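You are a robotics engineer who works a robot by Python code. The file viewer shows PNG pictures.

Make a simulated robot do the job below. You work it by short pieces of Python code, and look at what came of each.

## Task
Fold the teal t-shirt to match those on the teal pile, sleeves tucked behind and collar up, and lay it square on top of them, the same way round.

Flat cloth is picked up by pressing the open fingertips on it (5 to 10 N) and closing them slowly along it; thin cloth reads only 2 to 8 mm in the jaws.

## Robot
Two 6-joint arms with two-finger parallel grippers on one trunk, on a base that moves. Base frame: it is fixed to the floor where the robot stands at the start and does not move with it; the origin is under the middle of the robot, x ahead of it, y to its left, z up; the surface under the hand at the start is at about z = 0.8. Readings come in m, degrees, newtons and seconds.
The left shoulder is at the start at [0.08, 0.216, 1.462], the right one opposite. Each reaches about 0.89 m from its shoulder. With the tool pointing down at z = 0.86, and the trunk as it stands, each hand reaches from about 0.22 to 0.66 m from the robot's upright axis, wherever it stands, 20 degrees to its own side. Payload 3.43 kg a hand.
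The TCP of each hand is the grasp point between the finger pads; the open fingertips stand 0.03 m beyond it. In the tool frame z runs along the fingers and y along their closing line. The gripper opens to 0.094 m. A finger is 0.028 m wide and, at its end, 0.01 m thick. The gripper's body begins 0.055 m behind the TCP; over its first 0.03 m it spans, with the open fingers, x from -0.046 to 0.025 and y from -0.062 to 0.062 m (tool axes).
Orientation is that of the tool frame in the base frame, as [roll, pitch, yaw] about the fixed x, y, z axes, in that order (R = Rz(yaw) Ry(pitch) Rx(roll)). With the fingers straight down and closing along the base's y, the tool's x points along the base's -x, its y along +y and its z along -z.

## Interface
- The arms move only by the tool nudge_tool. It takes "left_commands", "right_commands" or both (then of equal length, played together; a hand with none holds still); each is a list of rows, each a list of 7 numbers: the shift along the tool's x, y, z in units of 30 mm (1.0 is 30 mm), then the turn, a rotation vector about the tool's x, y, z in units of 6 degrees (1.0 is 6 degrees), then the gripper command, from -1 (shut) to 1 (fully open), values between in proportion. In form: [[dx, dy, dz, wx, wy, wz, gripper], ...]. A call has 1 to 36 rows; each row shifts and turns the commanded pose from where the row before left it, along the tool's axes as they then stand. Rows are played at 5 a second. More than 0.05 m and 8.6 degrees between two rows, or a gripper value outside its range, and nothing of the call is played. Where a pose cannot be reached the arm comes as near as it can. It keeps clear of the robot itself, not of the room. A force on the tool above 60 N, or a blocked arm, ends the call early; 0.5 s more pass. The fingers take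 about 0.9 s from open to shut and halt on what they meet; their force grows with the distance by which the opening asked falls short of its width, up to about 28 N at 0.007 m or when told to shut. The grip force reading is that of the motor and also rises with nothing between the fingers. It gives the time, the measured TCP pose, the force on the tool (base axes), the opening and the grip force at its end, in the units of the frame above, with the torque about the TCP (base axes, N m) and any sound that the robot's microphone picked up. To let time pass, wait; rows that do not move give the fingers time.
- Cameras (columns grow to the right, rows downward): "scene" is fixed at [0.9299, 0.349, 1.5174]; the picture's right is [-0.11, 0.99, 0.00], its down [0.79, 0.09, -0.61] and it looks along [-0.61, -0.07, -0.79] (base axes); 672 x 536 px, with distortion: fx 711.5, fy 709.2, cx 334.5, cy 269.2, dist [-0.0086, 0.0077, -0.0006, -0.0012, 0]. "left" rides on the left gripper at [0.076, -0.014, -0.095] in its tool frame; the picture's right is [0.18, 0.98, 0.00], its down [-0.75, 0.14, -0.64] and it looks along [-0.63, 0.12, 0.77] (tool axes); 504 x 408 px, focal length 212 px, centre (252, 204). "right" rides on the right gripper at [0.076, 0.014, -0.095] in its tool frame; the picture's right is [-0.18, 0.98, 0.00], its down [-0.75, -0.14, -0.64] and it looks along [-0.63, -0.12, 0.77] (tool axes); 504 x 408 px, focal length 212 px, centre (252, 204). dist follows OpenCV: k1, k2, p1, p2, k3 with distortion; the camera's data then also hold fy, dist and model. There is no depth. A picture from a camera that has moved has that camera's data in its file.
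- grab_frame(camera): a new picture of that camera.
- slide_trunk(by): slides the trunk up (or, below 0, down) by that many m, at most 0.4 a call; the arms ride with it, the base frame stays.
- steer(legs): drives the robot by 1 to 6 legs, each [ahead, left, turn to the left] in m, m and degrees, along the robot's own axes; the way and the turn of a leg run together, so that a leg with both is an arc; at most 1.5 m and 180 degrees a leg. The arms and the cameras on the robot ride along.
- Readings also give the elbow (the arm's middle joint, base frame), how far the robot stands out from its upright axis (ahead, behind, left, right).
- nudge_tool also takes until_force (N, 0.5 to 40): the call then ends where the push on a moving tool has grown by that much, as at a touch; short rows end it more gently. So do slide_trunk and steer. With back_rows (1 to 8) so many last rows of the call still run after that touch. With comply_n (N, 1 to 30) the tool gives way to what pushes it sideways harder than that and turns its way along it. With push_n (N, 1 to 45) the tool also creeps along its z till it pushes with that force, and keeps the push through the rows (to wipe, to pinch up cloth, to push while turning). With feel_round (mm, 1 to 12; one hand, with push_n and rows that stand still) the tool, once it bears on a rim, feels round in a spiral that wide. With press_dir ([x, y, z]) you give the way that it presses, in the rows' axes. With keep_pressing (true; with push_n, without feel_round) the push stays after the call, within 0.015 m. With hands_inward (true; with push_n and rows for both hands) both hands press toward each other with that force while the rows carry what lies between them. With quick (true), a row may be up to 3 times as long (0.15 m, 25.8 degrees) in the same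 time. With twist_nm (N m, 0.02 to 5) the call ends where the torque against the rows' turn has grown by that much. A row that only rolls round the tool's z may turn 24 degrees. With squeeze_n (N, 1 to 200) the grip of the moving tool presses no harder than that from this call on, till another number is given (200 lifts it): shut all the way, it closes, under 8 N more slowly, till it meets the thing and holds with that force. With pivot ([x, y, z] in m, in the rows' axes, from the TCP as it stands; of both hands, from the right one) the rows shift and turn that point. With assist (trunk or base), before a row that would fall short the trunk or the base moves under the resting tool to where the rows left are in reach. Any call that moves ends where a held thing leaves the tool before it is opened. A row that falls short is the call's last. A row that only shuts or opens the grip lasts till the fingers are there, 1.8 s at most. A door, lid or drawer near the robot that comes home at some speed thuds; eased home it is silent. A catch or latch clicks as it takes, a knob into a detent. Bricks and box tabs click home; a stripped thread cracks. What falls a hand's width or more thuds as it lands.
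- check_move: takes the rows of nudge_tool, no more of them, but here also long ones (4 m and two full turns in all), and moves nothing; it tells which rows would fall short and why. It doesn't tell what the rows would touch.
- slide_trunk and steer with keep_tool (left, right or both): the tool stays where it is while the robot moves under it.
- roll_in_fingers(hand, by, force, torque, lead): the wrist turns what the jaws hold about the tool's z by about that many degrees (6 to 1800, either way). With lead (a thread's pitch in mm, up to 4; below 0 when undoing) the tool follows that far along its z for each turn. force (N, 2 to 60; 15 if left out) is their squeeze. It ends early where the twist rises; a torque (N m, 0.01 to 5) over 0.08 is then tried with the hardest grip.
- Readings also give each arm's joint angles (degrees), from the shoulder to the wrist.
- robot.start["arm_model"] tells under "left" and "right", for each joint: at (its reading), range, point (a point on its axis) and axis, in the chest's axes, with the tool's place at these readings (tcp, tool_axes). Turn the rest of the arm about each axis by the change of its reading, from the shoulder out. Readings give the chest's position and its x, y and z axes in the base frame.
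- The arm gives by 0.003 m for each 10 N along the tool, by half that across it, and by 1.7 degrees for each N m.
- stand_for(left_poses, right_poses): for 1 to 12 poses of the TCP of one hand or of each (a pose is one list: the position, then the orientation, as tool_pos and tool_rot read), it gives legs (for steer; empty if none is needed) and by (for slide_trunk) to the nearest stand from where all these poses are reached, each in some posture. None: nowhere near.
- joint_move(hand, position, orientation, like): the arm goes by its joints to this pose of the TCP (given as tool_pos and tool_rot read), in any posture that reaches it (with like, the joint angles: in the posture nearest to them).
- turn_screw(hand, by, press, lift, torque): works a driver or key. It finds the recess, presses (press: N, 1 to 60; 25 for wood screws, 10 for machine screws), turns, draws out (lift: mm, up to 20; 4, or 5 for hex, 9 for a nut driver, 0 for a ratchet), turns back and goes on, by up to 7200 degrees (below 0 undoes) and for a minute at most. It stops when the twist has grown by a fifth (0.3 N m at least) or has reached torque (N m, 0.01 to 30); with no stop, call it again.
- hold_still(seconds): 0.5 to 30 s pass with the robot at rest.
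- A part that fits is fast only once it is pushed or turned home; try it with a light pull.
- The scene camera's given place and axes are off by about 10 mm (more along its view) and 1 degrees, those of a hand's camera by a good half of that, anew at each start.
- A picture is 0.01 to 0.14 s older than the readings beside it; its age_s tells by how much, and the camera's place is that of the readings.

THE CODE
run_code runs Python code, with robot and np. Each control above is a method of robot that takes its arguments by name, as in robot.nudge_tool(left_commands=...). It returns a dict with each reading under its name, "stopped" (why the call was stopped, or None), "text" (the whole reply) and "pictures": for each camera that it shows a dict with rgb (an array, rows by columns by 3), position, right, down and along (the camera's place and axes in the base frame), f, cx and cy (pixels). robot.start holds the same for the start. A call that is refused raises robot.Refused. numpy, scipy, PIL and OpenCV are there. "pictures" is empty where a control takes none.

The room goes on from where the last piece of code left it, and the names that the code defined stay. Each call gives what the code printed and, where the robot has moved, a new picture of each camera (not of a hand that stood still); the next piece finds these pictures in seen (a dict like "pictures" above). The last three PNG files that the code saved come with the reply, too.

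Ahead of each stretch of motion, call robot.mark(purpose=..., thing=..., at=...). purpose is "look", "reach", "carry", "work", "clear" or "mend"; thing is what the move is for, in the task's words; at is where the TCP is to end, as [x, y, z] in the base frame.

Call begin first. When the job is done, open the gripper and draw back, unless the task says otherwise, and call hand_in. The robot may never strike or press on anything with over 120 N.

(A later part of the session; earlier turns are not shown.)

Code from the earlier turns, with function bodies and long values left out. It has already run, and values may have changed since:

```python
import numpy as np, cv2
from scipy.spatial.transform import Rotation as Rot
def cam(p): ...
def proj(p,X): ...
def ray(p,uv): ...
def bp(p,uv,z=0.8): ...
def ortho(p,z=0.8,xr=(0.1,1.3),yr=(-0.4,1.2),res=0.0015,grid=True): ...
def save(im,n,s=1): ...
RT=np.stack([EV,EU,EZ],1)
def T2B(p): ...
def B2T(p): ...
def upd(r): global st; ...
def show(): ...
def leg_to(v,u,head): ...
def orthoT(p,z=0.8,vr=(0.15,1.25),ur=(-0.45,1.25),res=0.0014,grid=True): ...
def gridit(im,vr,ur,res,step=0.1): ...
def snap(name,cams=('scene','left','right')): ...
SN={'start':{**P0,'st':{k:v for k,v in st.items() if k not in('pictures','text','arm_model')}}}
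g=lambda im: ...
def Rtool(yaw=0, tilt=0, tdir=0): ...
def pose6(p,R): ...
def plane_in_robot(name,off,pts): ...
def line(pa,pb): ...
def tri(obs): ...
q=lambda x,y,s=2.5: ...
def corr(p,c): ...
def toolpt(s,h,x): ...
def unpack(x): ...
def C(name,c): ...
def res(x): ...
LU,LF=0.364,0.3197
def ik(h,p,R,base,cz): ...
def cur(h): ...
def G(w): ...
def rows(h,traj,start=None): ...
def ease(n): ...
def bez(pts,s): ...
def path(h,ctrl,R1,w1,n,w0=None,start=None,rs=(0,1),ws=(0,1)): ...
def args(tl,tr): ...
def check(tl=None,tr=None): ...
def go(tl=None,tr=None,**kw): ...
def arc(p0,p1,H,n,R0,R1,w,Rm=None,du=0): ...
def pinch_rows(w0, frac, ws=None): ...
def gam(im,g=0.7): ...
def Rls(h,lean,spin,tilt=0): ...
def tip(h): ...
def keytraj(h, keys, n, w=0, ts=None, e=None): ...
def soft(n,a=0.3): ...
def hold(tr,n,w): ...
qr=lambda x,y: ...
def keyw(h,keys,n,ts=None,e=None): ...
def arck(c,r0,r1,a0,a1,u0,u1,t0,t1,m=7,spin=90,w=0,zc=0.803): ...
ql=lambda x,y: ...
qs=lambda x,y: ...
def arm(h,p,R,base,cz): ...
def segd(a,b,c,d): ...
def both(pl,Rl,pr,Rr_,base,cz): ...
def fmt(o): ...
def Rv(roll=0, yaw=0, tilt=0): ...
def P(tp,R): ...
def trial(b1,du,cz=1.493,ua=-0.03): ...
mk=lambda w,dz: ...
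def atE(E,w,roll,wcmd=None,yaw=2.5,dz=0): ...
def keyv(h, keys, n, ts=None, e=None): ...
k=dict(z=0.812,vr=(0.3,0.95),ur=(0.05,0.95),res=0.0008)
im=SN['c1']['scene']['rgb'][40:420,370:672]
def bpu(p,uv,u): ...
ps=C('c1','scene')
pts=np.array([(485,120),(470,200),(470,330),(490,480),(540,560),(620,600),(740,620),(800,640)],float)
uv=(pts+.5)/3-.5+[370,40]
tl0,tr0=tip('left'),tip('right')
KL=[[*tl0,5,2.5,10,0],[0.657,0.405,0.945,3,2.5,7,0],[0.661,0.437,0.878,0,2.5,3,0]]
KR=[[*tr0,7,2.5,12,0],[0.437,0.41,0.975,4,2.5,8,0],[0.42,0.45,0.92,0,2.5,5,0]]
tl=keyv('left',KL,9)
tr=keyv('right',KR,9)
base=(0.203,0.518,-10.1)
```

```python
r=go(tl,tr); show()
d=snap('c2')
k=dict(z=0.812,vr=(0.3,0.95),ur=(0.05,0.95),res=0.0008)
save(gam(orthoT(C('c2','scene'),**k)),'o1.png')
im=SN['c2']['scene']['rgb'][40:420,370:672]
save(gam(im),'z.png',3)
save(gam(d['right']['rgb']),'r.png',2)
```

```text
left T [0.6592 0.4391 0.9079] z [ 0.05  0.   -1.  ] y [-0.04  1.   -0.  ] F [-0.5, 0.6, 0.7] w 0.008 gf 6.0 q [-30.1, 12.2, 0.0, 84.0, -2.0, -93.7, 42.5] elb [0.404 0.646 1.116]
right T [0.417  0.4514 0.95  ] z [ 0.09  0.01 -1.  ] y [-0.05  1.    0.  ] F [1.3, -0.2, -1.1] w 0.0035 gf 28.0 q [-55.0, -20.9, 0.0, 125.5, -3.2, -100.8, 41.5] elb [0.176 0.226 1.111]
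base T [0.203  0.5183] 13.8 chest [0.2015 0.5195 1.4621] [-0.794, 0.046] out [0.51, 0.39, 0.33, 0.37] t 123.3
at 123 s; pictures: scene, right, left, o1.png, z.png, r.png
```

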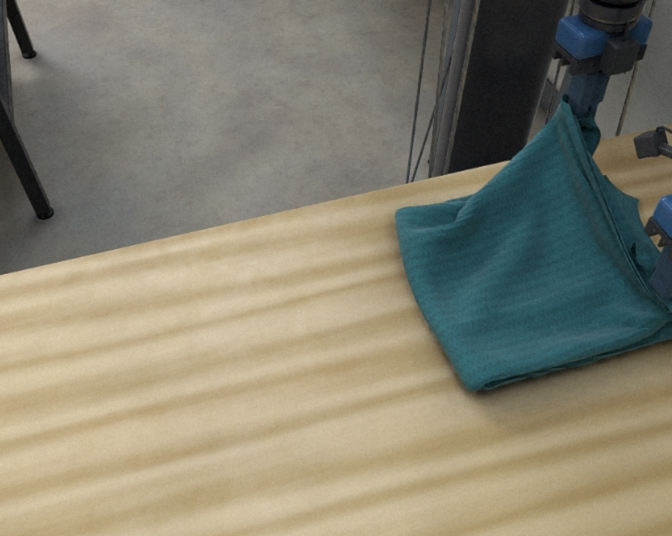

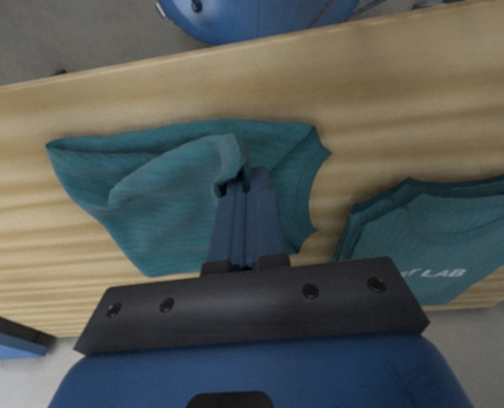

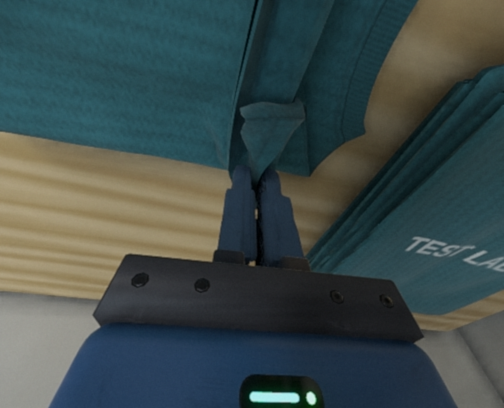

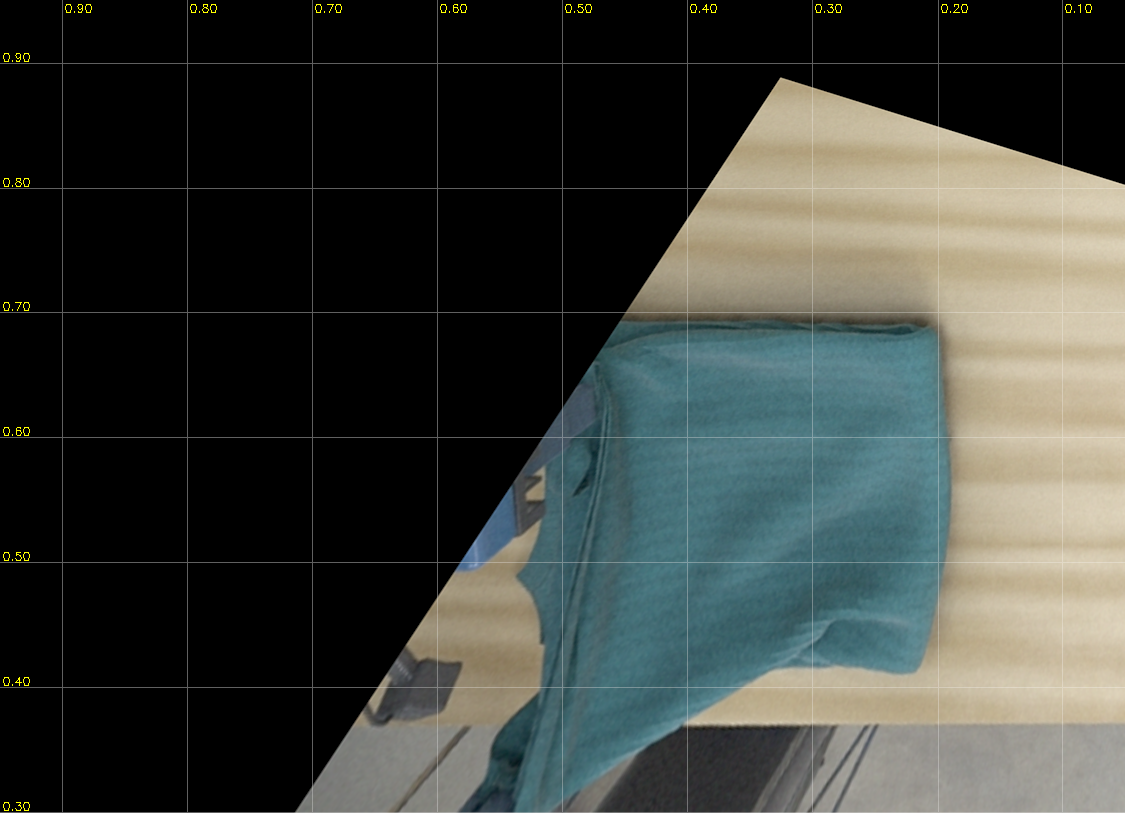

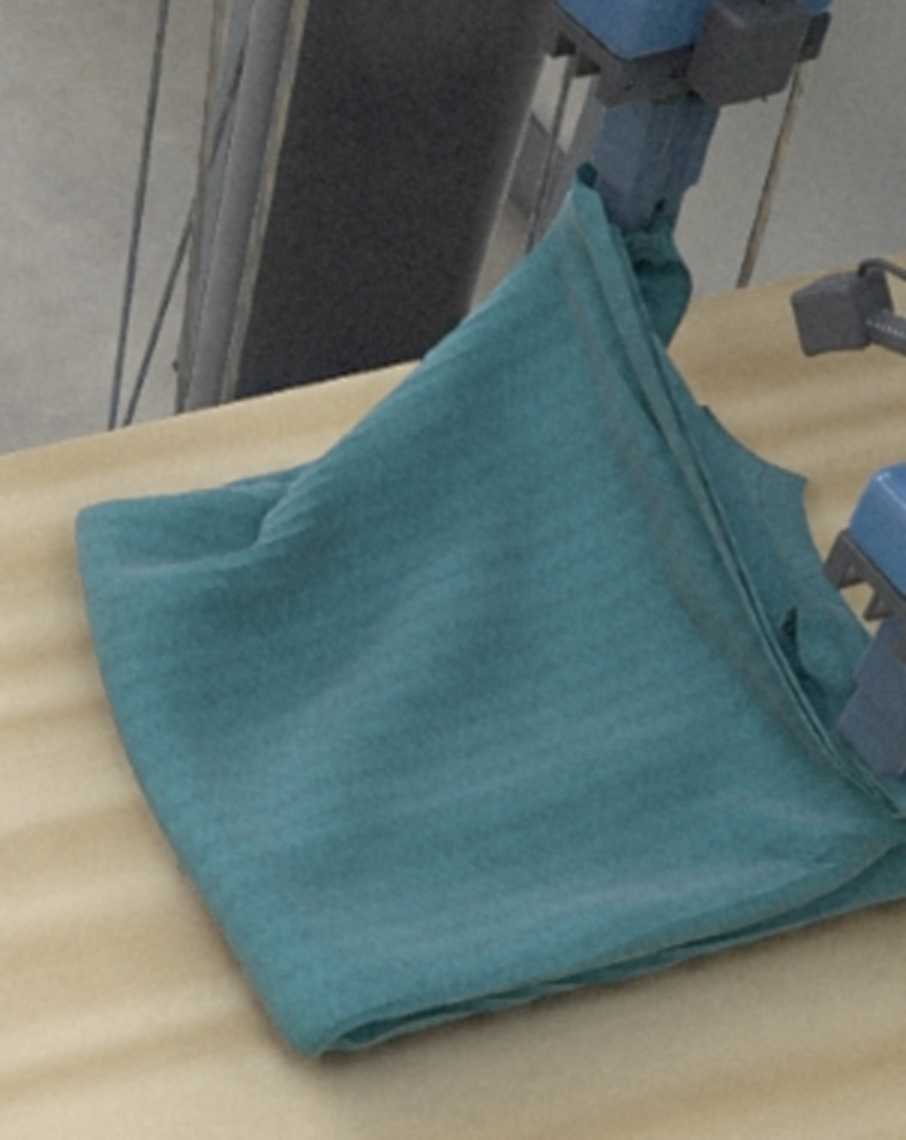

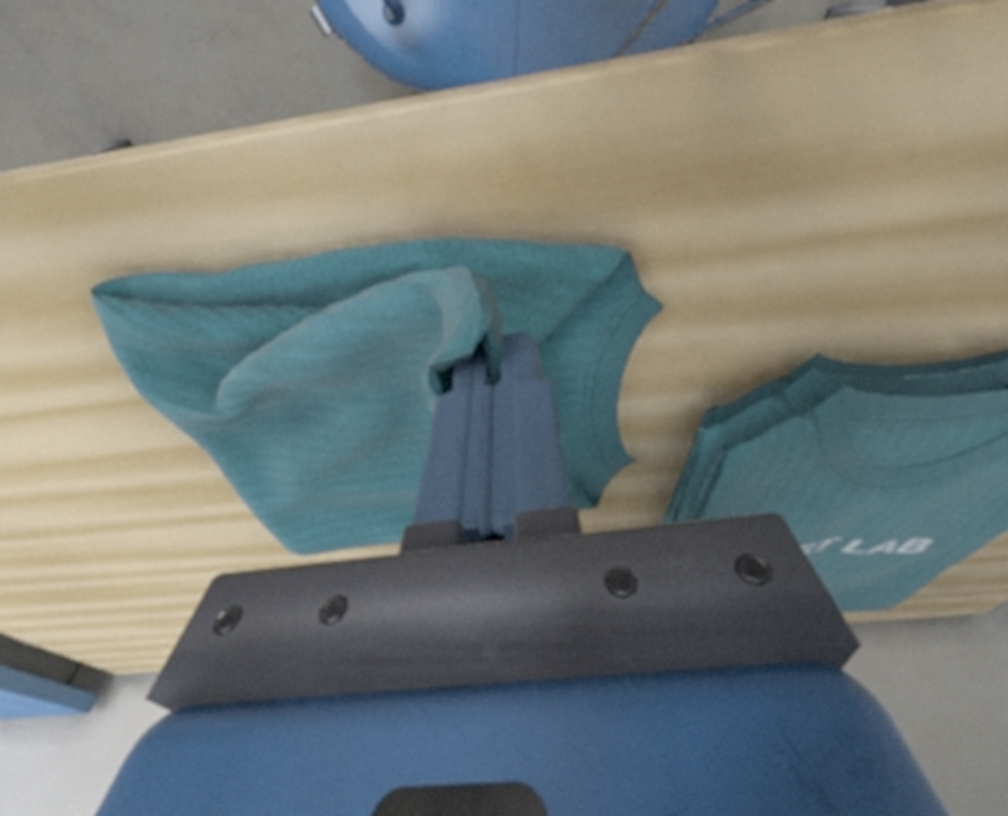

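```python
tl0,tr0=tip('left'),tip('right')
KL=[[*tl0,0,2.5,3,0],[0.661,0.441,0.85,-2,2.5,1,0],[0.661,0.443,0.830,-4,2.5,0,0]]
KR=[[*tr0,0,2.5,5,0],[0.421,0.468,0.875,-2,2.5,2,0],[0.429,0.476,0.830,-4,2.5,0,0]]
tl=keyv('left',KL,6); tr=keyv('right',KR,6)
t=check(tl,tr)
if 'every row' in t:
    r=go(tl,tr); show()
    d=snap('c3')
    im=SN['c3']['scene']['rgb'][40:420,370:672]
    save(gam(im),'z.png',3)
    save(gam(d['left']['rgb']),'l.png',2)
    save(gam(d['right']['rgb']),'r.png',2)
```

```text
left_commands 6 max step 0.010 m 1.0 deg
right_commands 6 max step 0.019 m 1.3 deg
every row is in reach
left T [0.6609 0.4441 0.8607] z [ 0.   -0.07 -1.  ] y [-0.05  1.   -0.07] F [-0.6, 0.5, 1.7] w 0.008 gf 5.4 q [-27.2, 12.4, 0.0, 75.1, 3.0, -84.9, 39.6] elb [0.409 0.649 1.116]
right T [0.4296 0.4777 0.8597] z [ 0.   -0.07 -1.  ] y [-0.04  1.   -0.07] F [-0.6, -0.3, 0.3] w 0.0035 gf 28.1 q [-56.9, -13.0, 0.0, 103.1, -3.0, -92.8, 44.4] elb [0.212 0.261 1.101]
base T [0.203  0.5183] 13.8 chest [0.2015 0.5198 1.4621] [-0.794, 0.046] out [0.52, 0.39, 0.33, 0.35] t 125.0
at 125 s; pictures: scene, right, left, z.png, l.png, r.png
```

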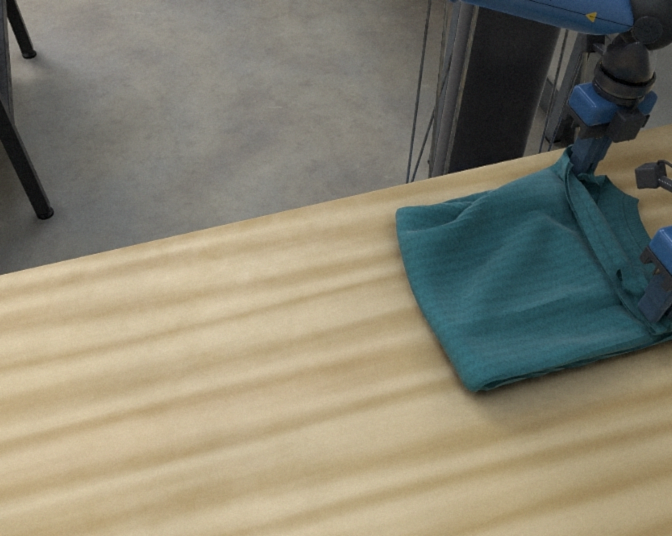

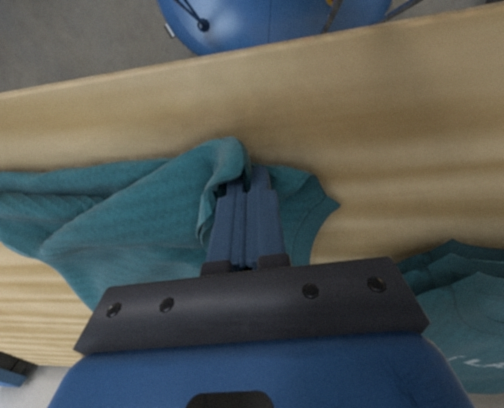

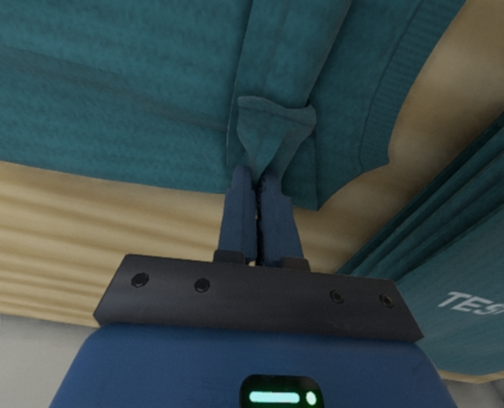

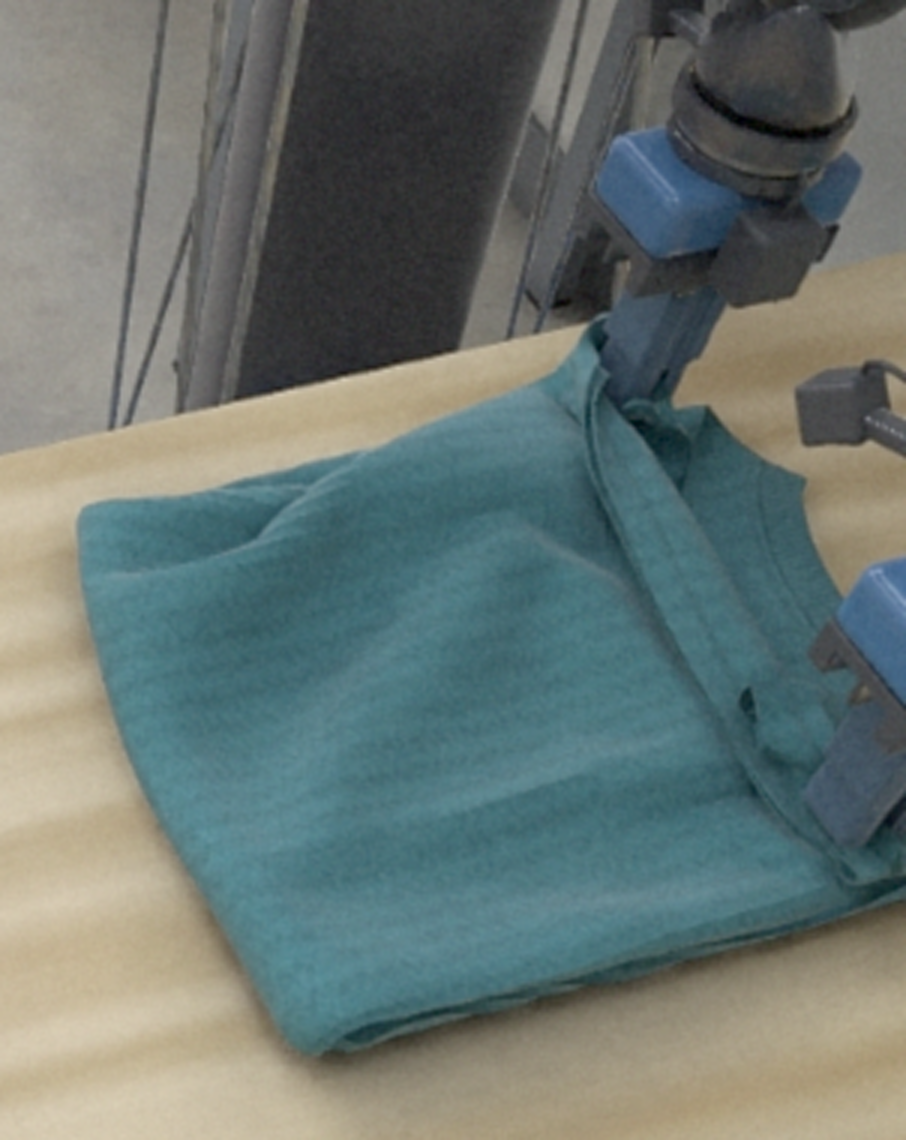

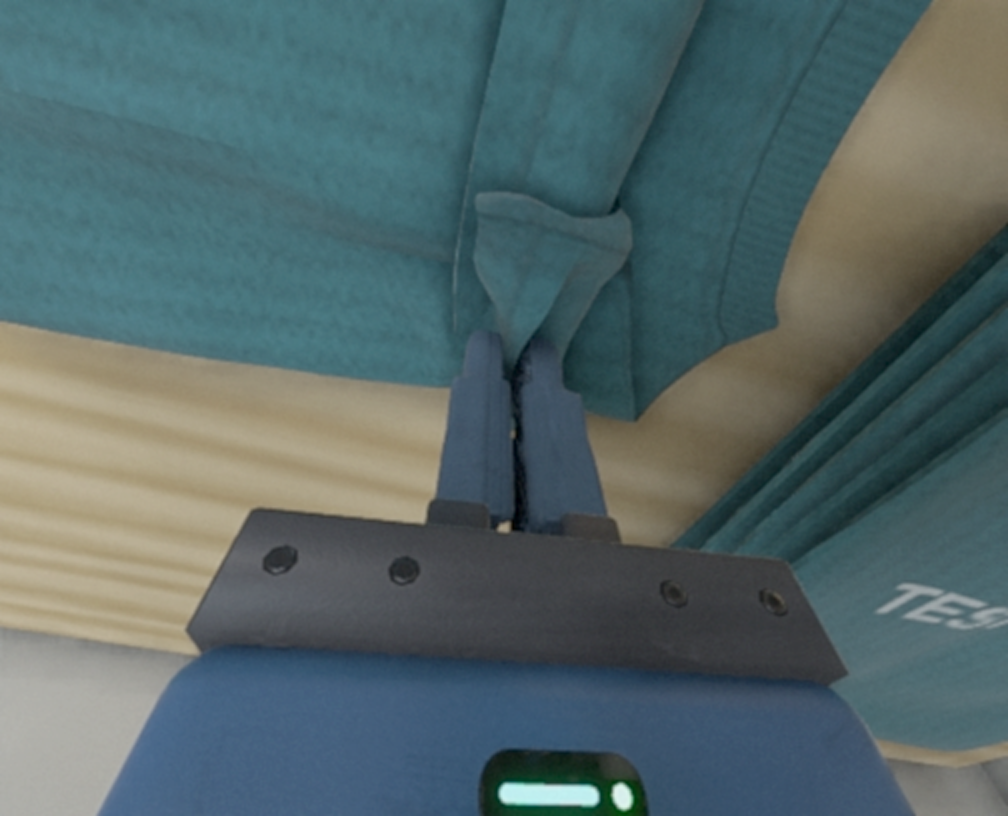

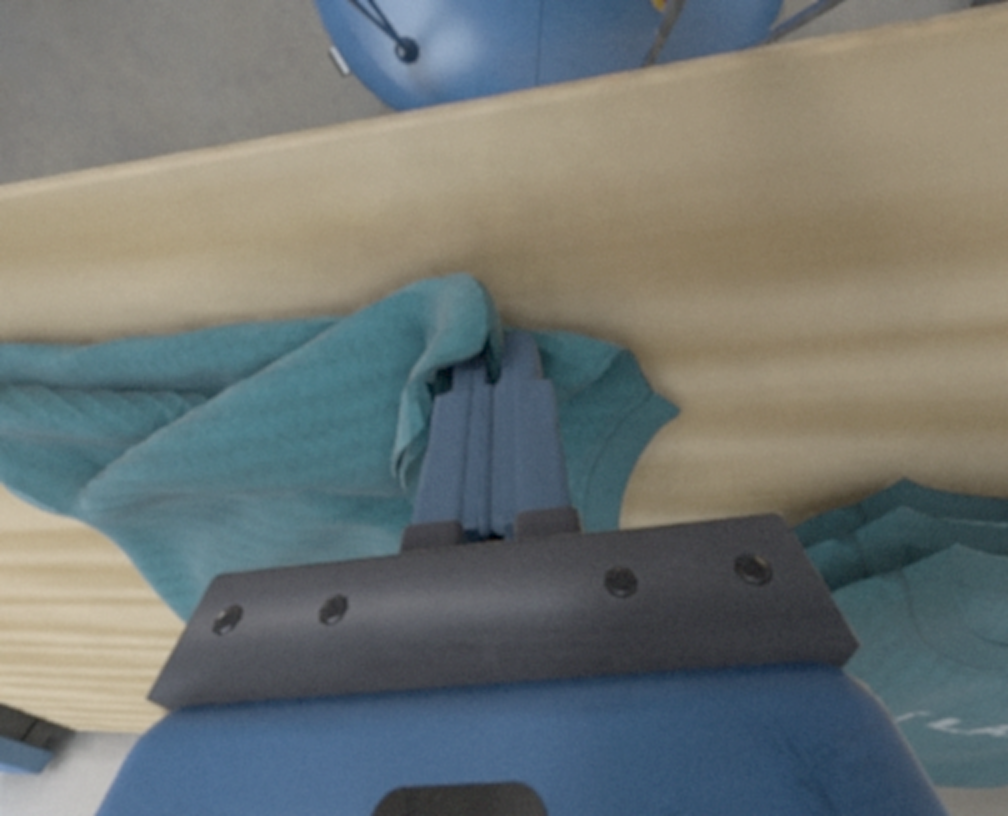

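```python
tl0,tr0=tip('left'),tip('right')
robot.mark(purpose='clear',thing='hem of the teal t-shirt',at=[float(x) for x in T2B([0.655,0.525,0.915])])
def rel(h,t0,w0,du,dv):
    R=cur(h)[1]
    a=[(P(t0+[0,0.004,0],R),R,0.018),(P(t0+[0,0.008,0],R),R,0.026),(P(t0+[0,0.010,0],R),R,0.026)]
    K=[[*(t0+[0,0.010,0]),-4,2.5,0,0.026],[*(t0+[0,du*0.55,0.001]),-4,2.5,0,0.026],[*(t0+[dv*0.3,du*0.9,0.014]),-2,2.5,0,0.028],[*(t0+[dv,du,0.06]),0,2.5,2,0.035]]
    return a+keyv(h,K,9)
tl=rel('left',tl0,0.008,0.085,-0.005); tr=rel('right',tr0,0.0035,0.06,0.008)
t=check(tl,tr)
if 'every row' in t:
    r=go(tl,tr); show()
    d=snap('c4')
    im=SN['c4']['scene']['rgb'][40:420,370:672]
    save(gam(im),'z.png',3)
    save(gam(d['left']['rgb']),'l.png',2)
    save(gam(d['right']['rgb']),'r.png',2)
```

```text
left_commands 12 max step 0.016 m 1.0 deg
right_commands 12 max step 0.016 m 1.0 deg
right hand would fall short: row 7, 8, 9, 10, 11 (row 7: the arm would meet the robot's body; short by 0.005 m and 0.0 degrees; no clear posture reaches the last pose from here; it does with the base 0.0 m ahead and 0.1 to the left; it does with the tool turned by [5.0, 14.0, 0.0] degrees about the base axes; with assist the robot looks for a place from which the rows are in reach)
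at 125 s; pictures: scene
```

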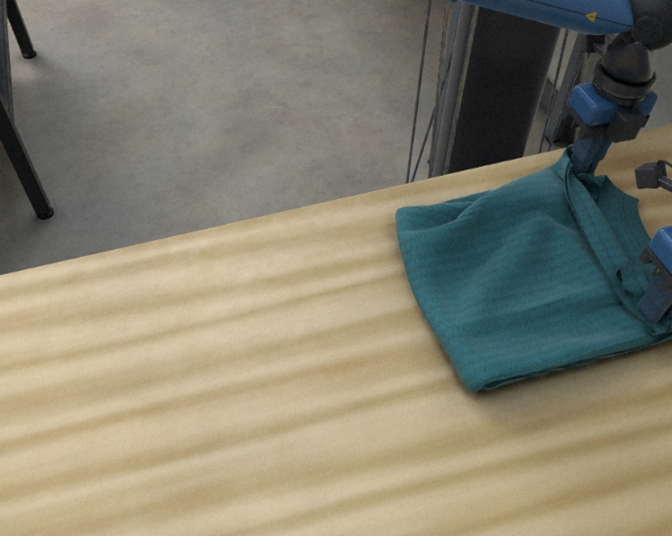

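```python
def rel(h,t0,w0,du,dv,roll,tilt):
    R=cur(h)[1]
    a=[(P(t0+[0,0.004,0],R),R,0.018),(P(t0+[0,0.008,0],R),R,0.026),(P(t0+[0,0.010,0],R),R,0.026)]
    K=[[*(t0+[0,0.010,0]),-4,2.5,0,0.026],[*(t0+[0,du*0.55,0.002]),-4+(roll+4)*0.5,2.5,tilt*0.4,0.026],[*(t0+[dv*0.3,du*0.9,0.016]),roll*0.9,2.5,tilt*0.8,0.028],[*(t0+[dv,du,0.06]),roll,2.5,tilt,0.035]]
    return a+keyv(h,K,9)
tl=rel('left',tl0,0.008,0.085,-0.005,4,0); tr=rel('right',tr0,0.0035,0.06,0.012,9,-4)
t=check(tl,tr)
if 'every row' in t:
    r=go(tl,tr); show()
    d=snap('c4')
    im=SN['c4']['scene']['rgb'][40:420,370:672]
    save(gam(im),'z.png',3)
    save(gam(d['left']['rgb']),'l.png',2)
    save(gam(d['right']['rgb']),'r.png',2)
```

```text
left_commands 12 max step 0.016 m 1.7 deg
right_commands 12 max step 0.016 m 2.6 deg
every row is in reach
left T [0.6568 0.5264 0.9198] z [-0.01  0.07 -1.  ] y [-0.04  1.    0.07] F [0.4, 0.3, -0.4] w 0.036 gf 0.2 q [-21.2, 6.6, 0.0, 93.3, -3.3, -102.3, 33.1] elb [0.385 0.677 1.107]
right T [0.4438 0.5317 0.9191] z [-0.08  0.15 -0.99] y [-0.03  0.99  0.15] F [-1.7, -1.6, -1.2] w 0.0355 gf 0.2 q [-53.8, -8.8, 0.0, 109.6, 9.4, -97.8, 43.2] elb [0.229 0.28  1.098]
base T [0.203  0.5183] 13.8 chest [0.2017 0.5196 1.4621] [-0.794, 0.046] out [0.5, 0.39, 0.33, 0.35] t 128.0
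at 128 s; pictures: scene, right, left, z.png, l.png, r.png
```

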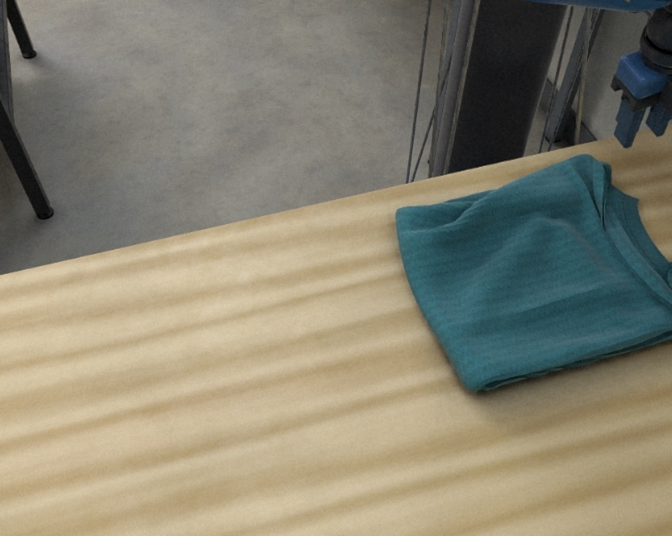

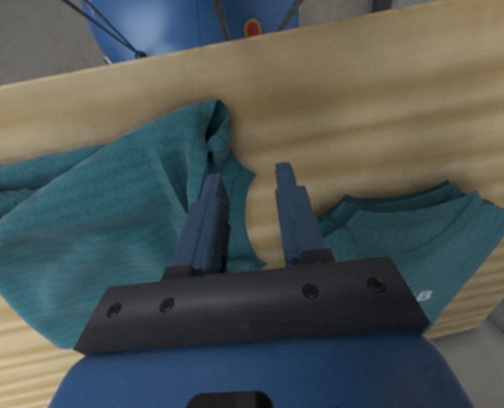

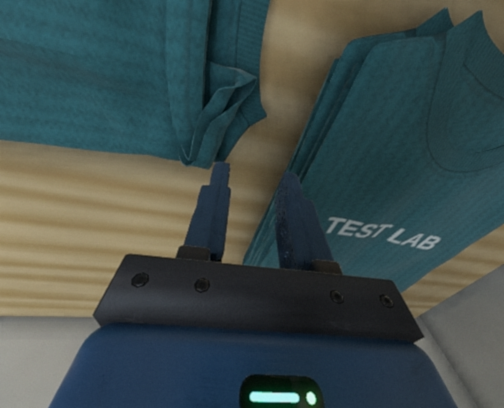

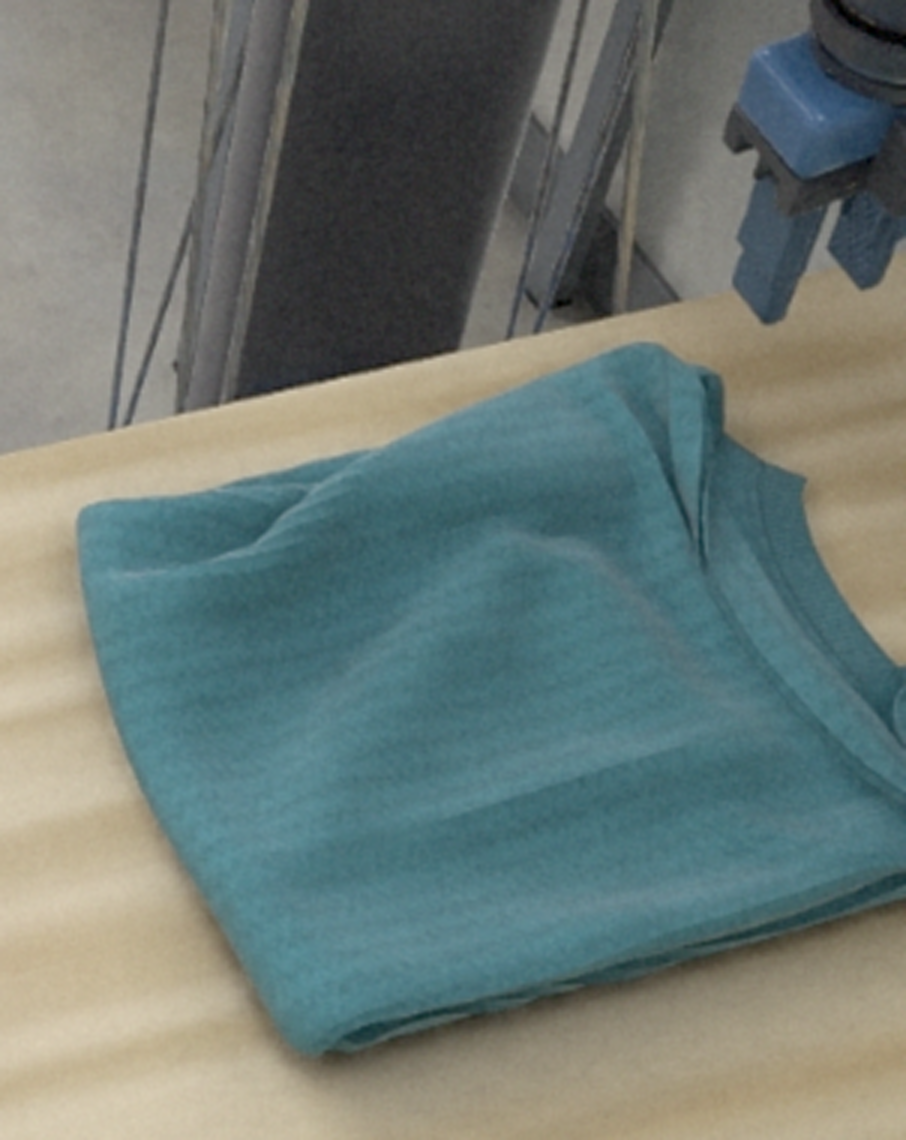

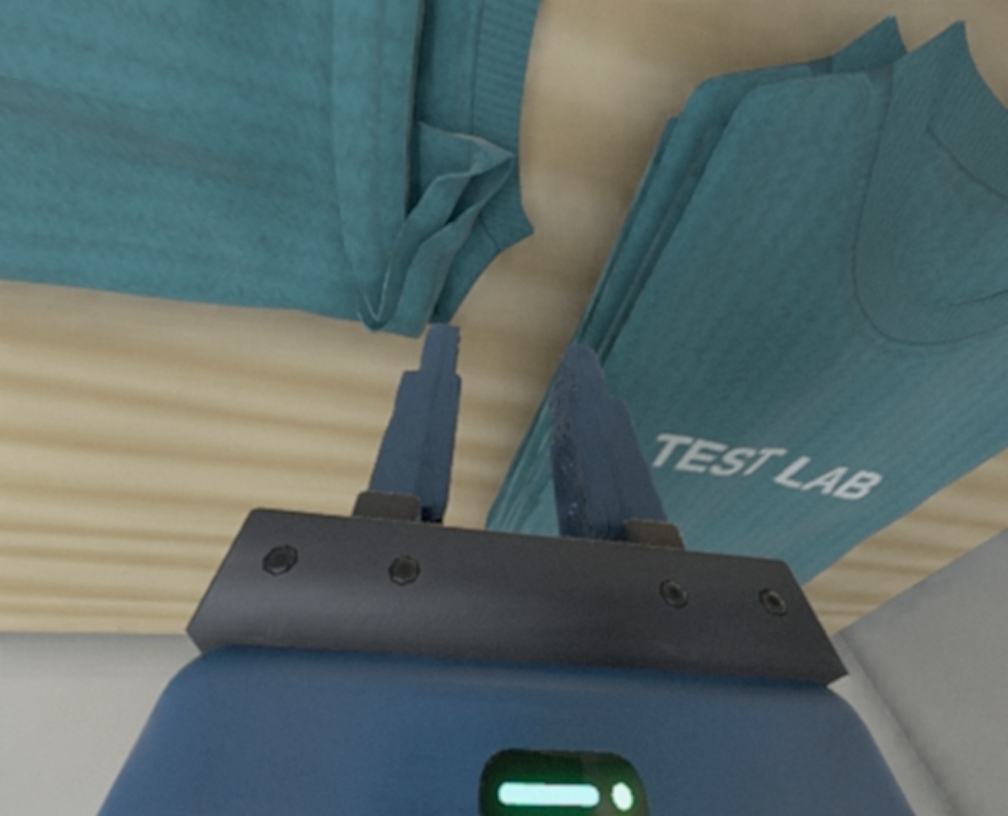

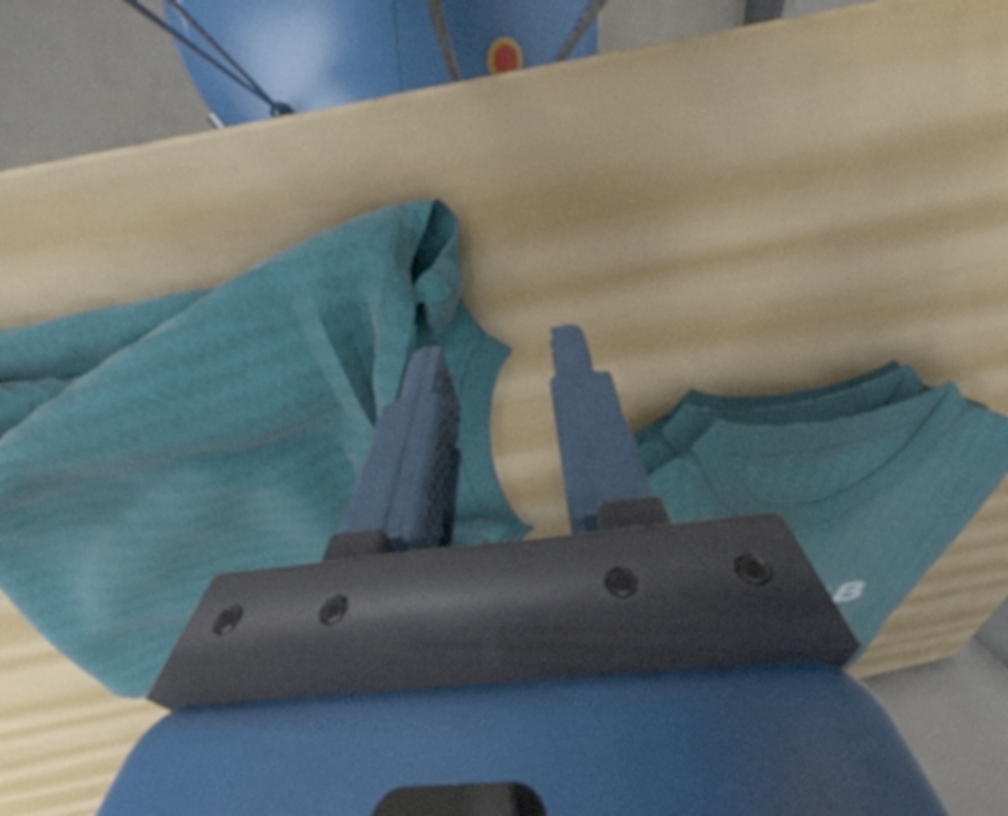

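```python
k=dict(z=0.815,vr=(0.3,0.95),ur=(0.1,0.95),res=0.0008)
save(gam(orthoT(C('c4','scene'),**k)),'o1.png')
save(gam(orthoT(C('c4','right'),**k)),'o2.png')
save(gam(orthoT(C('c4','left'),**k)),'o3.png')
```

```text
at 128 s; pictures: o1.png, o2.png, o3.png
```

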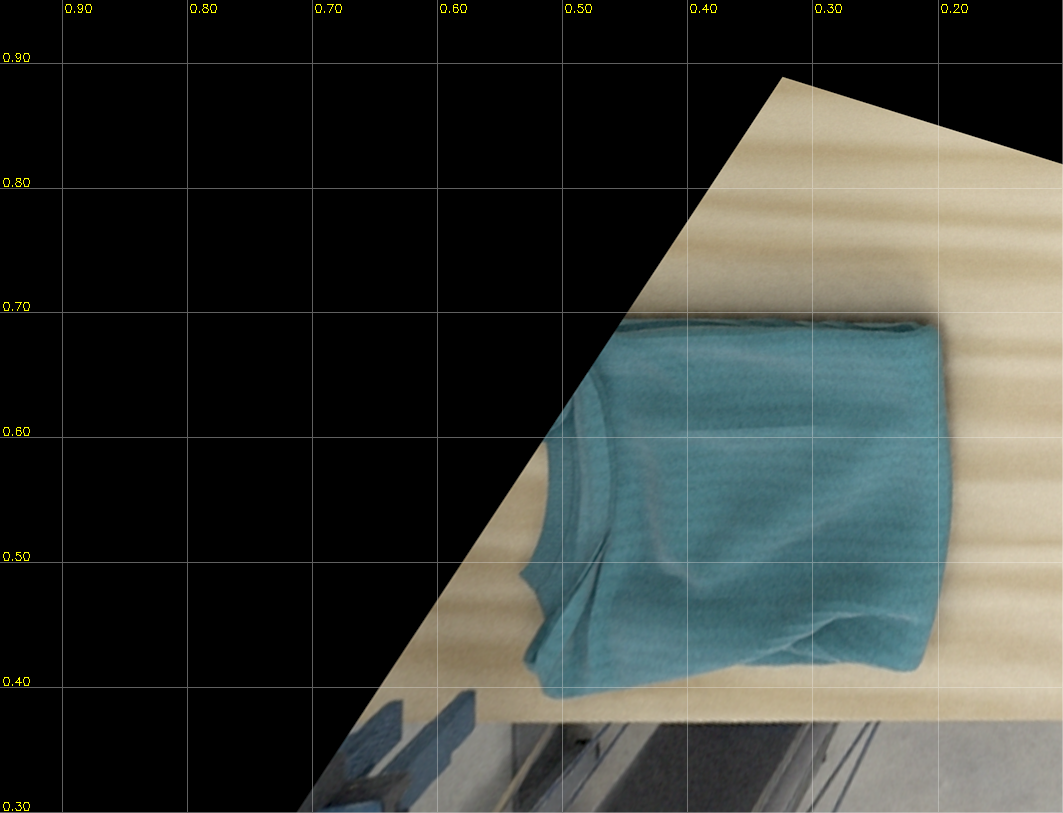

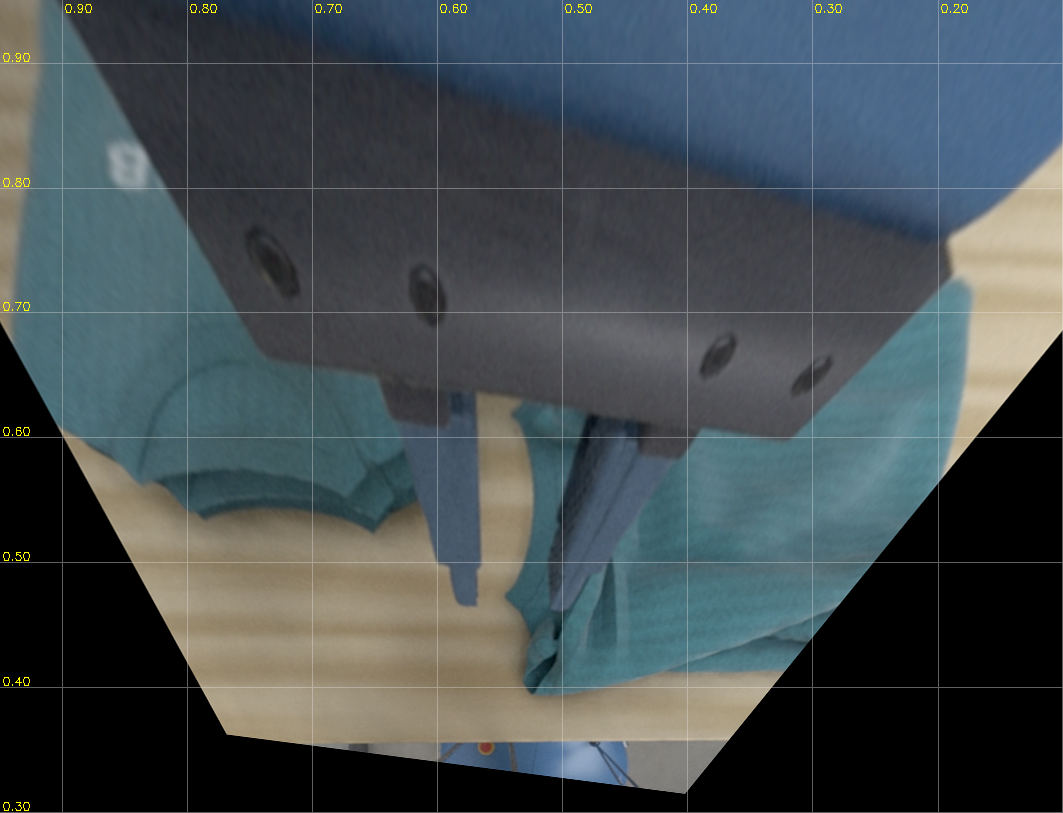

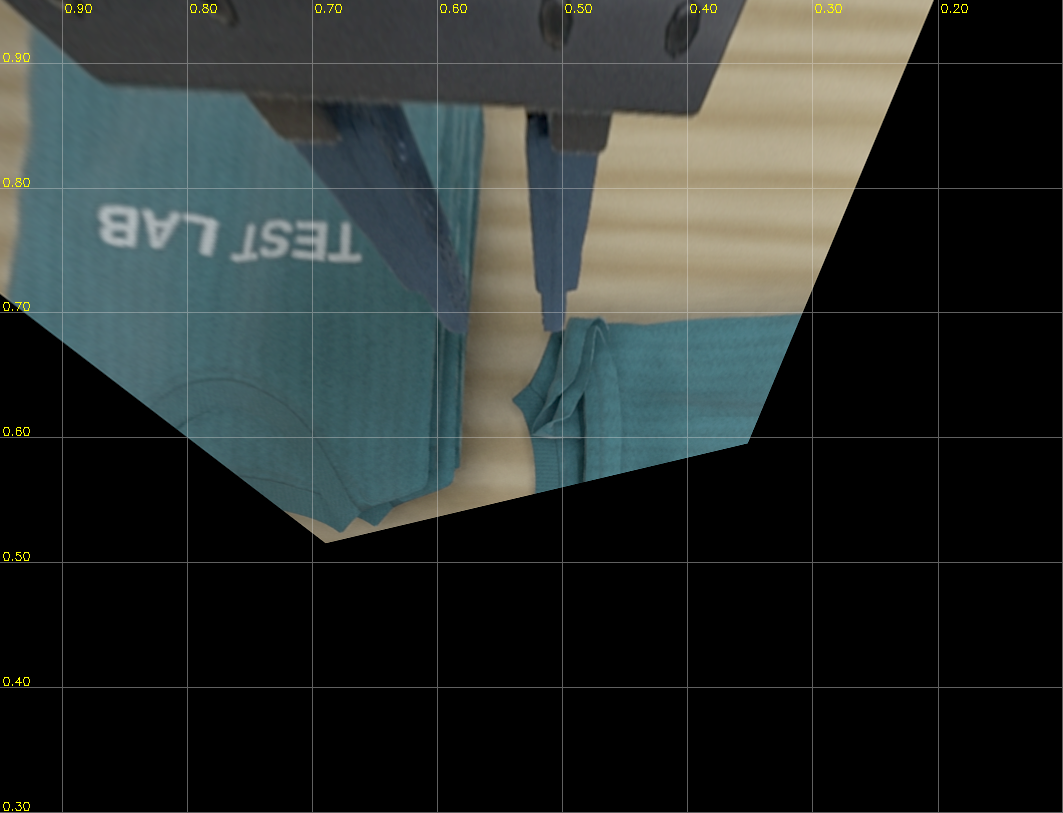

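```python
am=robot.start['arm_model']
for h in ('left','right'):
    print(h,{k:v for k,v in am[h].items()} if isinstance(am[h],dict) else am[h])
def Rlay(tilt,yaw=-4):
    # closing along v, camera on the +u side, tips leaning away by tilt
    return Rot.from_euler('z',yaw,degrees=True).as_matrix()@Rot.from_euler('y',-tilt,degrees=True).as_matrix()@Rv(0,-90,0)
print(Rlay(20).round(2))
for bv in (0.2,0.15):
  for cz in (1.5,1.42,1.35):
    print('base',bv,'cz',cz)
    for v,z,tl_ in [(0.55,1.23,30),(0.55,1.23,20),(0.6,1.19,20),(0.7,1.12,15),(0.8,1.0,10),(0.87,0.88,10),(0.87,0.88,0),(0.87,0.88,-15)]:
        R=Rlay(tl_); uc=0.71+(0.882-v)*0.07
        print('  ',v,z,tl_,fmt(both(P([v+0.007,uc+0.107,z],R),R,P([v-0.007,uc-0.107,z],R),R,(bv,0.70,0),cz)))
```

```text
left {'at': [46.37, 12.82, 0.0, 102.1, -0.01, -114.96, -46.36], 'range': [[-107.0, 107.0], [-66.0, 124.0], [0.0, 0.0], [2.0, 147.0], [-164.0, 164.0], [-115.0, 115.0], [-172.0, 172.0]], 'point': [[0.0797, 0.2154, 0.1021], [0.0797, 0.2154, 0.0003], [0.0963, 0.2329, -0.1058], [0.1601, 0.2998, -0.3449], [0.2345, 0.3778, -0.3356], [0.3696, 0.5195, -0.2446], [0.3696, 0.5195, -0.3146]], 'axis': [[-0.0002, -0.0001, 1.0], [0.7238, -0.69, 0.0001], [0.0, 0.0, 0.0], [0.7238, -0.69, 0.0001], [-0.6257, -0.6564, -0.4215], [0.7239, -0.6899, -0.0002], [0.0005, 0.0003, 1.0]], 'slides': [False, False, False, False, False, False, False], 'tcp': [0.3695, 0.5194, -0.4496], 'tool_axes': [[-1.0, -0.0002, 0.0005], [-0.0002, 1.0, -0.0003], [-0.0005, -0.0003, -1.0]]}
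right {'at': [-33.66, 35.49, 0.0, 66.34, -0.03, -101.79, 33.64], 'range': [[-107.0, 107.0], [-66.0, 124.0], [0.0, 0.0], [2.0, 147.0], [-164.0, 164.0], [-115.0, 115.0], [-172.0, 172.0]], 'point': [[0.0797, -0.2158, 0.1021], [0.0797, -0.2158, 0.0002], [0.1322, -0.1808, -0.0883], [0.28, -0.0825, -0.2734], [0.3691, -0.0231, -0.2887], [0.545, 0.094, -0.2444], [0.545, 0.094, -0.3144]], 'axis': [[0.0002, 0.0001, -1.0], [0.5543, -0.8323, 0.0], [0.0, 0.0, 0.0], [0.5543, -0.8323, 0.0], [0.8146, 0.5425, 0.2053], [0.5542, -0.8324, 0.0005], [0.0011, 0.0001, -1.0]], 'slides': [False, False, False, False, False, False, False], 'tcp': [0.5452, 0.094, -0.4494], 'tool_axes': [[-1.0, -0.0003, -0.0011], [-0.0003, 1.0, 0.0001], [0.0011, 0.0001, -1.0]]}
[[ 0.07  0.94  0.34]
 [ 1.   -0.07 -0.02]
 [-0.    0.34 -0.94]]
base 0.2 cz 1.5
   0.55 1.23 30 clr 0.055 | q1 -23 q2 2 q4 162 q6 134 D 0.186 elz 1.14 | q1 -46 q2 6 q4 156 q6 136 D 0.220 elz 1.14
   0.55 1.23 20 clr 0.055 | q1 -20 q2 10 q4 157 q6 147 D 0.215 elz 1.15 | q1 -39 q2 13 q4 152 q6 147 D 0.240 elz 1.15
   0.6 1.19 20 clr 0.055 | q1 -17 q2 7 q4 146 q6 133 D 0.273 elz 1.14 | q1 -32 q2 9 q4 143 q6 134 D 0.288 elz 1.15
   0.7 1.12 15 clr 0.055 | q1 -13 q2 13 q4 120 q6 118 D 0.405 elz 1.16 | q1 -21 q2 14 q4 120 q6 119 D 0.407 elz 1.16
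   0.8 1.0 10 clr 0.055 | q1 -11 q2 24 q4 82 q6 95 D 0.563 elz 1.18 | q1 -15 q2 23 q4 83 q6 96 D 0.558 elz 1.18
   0.87 0.88 10 out of reach
   0.87 0.88 0 out of reach
   0.87 0.88 -15 out of reach
base 0.2 cz 1.42
   0.55 1.23 30 clr 0.055 | q1 -23 q2 27 q4 164 q6 160 D 0.174 elz 1.11 | q1 -46 q2 27 q4 157 q6 153 D 0.210 elz 1.11
   0.55 1.23 20 clr 0.055 | q1 -20 q2 32 q4 157 q6 168 D 0.211 elz 1.13 | q1 -39 q2 32 q4 153 q6 163 D 0.237 elz 1.13
   0.6 1.19 20 clr 0.055 | q1 -17 q2 23 q4 149 q6 152 D 0.258 elz 1.10 | q1 -32 q2 24 q4 146 q6 151 D 0.274 elz 1.10
   0.7 1.12 15 clr 0.055 | q1 -13 q2 22 q4 125 q6 132 D 0.382 elz 1.10 | q1 -21 q2 23 q4 124 q6 133 D 0.385 elz 1.10
   0.8 1.0 10 clr 0.055 | q1 -11 q2 27 q4 91 q6 108 D 0.529 elz 1.11 | q1 -15 q2 26 q4 93 q6 109 D 0.524 elz 1.11
   0.87 0.88 10 clr 0.055 | q1 -10 q2 37 q4 52 q6 79 D 0.643 elz 1.15 | q1 -13 q2 35 q4 56 q6 81 D 0.636 elz 1.14
   0.87 0.88 0 clr 0.055 | q1 -9 q2 50 q4 28 q6 78 D 0.678 elz 1.22 | q1 -12 q2 46 q4 37 q6 82 D 0.669 elz 1.19
   0.87 0.88 -15 out of reach
base 0.2 cz 1.35
   0.55 1.23 30 clr 0.039 | q1 -23 q2 49 q4 161 q6 171 D 0.193 elz 1.14 | q1 -46 q2 46 q4 155 q6 158 D 0.226 elz 1.12
   0.55 1.23 20 clr 0.055 | q1 -20 q2 50 q4 154 q6 173 D 0.232 elz 1.14 | q1 -39 q2 48 q4 149 q6 166 D 0.256 elz 1.14
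   0.6 1.19 20 clr 0.055 | q1 -17 q2 39 q4 148 q6 166 D 0.265 elz 1.09 | q1 -32 q2 39 q4 145 q6 163 D 0.281 elz 1.09
   0.7 1.12 15 clr 0.055 | q1 -13 q2 32 q4 126 q6 144 D 0.375 elz 1.06 | q1 -21 q2 33 q4 126 q6 144 D 0.378 elz 1.07
   0.8 1.0 10 clr 0.055 | q1 -11 q2 32 q4 97 q6 119 D 0.509 elz 1.06 | q1 -15 q2 31 q4 98 q6 120 D 0.503 elz 1.06
   0.87 0.88 10 clr 0.055 | q1 -10 q2 37 q4 65 q6 92 D 0.613 elz 1.08 | q1 -13 q2 35 q4 68 q6 94 D 0.605 elz 1.07
   0.87 0.88 0 clr 0.055 | q1 -9 q2 46 q4 49 q6 95 D 0.649 elz 1.12 | q1 -12 q2 43 q4 54 q6 97 D 0.640 elz 1.11
   0.87 0.88 -15 out of reach
base 0.15 cz 1.5
   0.55 1.23 30 clr 0.055 | q1 -18 q2 7 q4 154 q6 131 D 0.230 elz 1.15 | q1 -38 q2 10 q4 149 q6 133 D 0.256 elz 1.15
   0.55 1.23 20 clr 0.055 | q1 -16 q2 15 q4 148 q6 143 D 0.261 elz 1.16 | q1 -32 q2 16 q4 145 q6 143 D 0.280 elz 1.16
   0.6 1.19 20 clr 0.055 | q1 -14 q2 13 q4 137 q6 130 D 0.319 elz 1.15 | q1 -27 q2 14 q4 135 q6 131 D 0.330 elz 1.16
   0.7 1.12 15 clr 0.055 | q1 -11 q2 20 q4 110 q6 115 D 0.451 elz 1.17 | q1 -19 q2 20 q4 110 q6 116 D 0.451 elz 1.17
   0.8 1.0 10 clr 0.055 | q1 -10 q2 32 q4 68 q6 90 D 0.607 elz 1.21 | q1 -14 q2 31 q4 70 q6 91 D 0.601 elz 1.21
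   0.87 0.88 10 out of reach
   0.87 0.88 0 out of reach
   0.87 0.88 -15 out of reach
base 0.15 cz 1.42
   0.55 1.23 30 clr 0.055 | q1 -18 q2 27 q4 156 q6 153 D 0.221 elz 1.11 | q1 -38 q2 28 q4 151 q6 149 D 0.247 elz 1.12
   0.55 1.23 20 clr 0.055 | q1 -16 q2 32 q4 149 q6 161 D 0.258 elz 1.13 | q1 -32 q2 33 q4 145 q6 158 D 0.278 elz 1.13
   0.6 1.19 20 clr 0.055 | q1 -14 q2 26 q4 140 q6 146 D 0.306 elz 1.11 | q1 -27 q2 27 q4 138 q6 146 D 0.318 elz 1.11
   0.7 1.12 15 clr 0.055 | q1 -11 q2 28 q4 115 q6 128 D 0.431 elz 1.12 | q1 -19 q2 28 q4 115 q6 128 D 0.431 elz 1.12
   0.8 1.0 10 clr 0.055 | q1 -10 q2 35 q4 78 q6 103 D 0.576 elz 1.14 | q1 -14 q2 34 q4 80 q6 104 D 0.570 elz 1.14
   0.87 0.88 10 out of reach
   0.87 0.88 0 out of reach
   0.87 0.88 -15 out of reach
base 0.15 cz 1.35
   0.55 1.23 30 clr 0.055 | q1 -18 q2 45 q4 153 q6 167 D 0.236 elz 1.12 | q1 -38 q2 44 q4 148 q6 158 D 0.261 elz 1.12
   0.55 1.23 20 clr 0.055 | q1 -16 q2 48 q4 145 q6 172 D 0.276 elz 1.13 | q1 -32 q2 47 q4 142 q6 166 D 0.294 elz 1.13
   0.6 1.19 20 clr 0.055 | q1 -14 q2 40 q4 139 q6 158 D 0.312 elz 1.09 | q1 -27 q2 40 q4 137 q6 157 D 0.323 elz 1.10
   0.7 1.12 15 clr 0.055 | q1 -11 q2 37 q4 116 q6 138 D 0.424 elz 1.08 | q1 -19 q2 37 q4 116 q6 138 D 0.425 elz 1.08
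   0.8 1.0 10 clr 0.055 | q1 -10 q2 39 q4 84 q6 113 D 0.557 elz 1.09 | q1 -14 q2 38 q4 85 q6 114 D 0.551 elz 1.09
   0.87 0.88 10 clr 0.055 | q1 -9 q2 48 q4 44 q6 82 D 0.658 elz 1.14 | q1 -12 q2 46 q4 49 q6 85 D 0.650 elz 1.12
   0.87 0.88 0 out of reach
   0.87 0.88 -15 out of reach
at 128 s; pictures: none, as the robot has not moved
```

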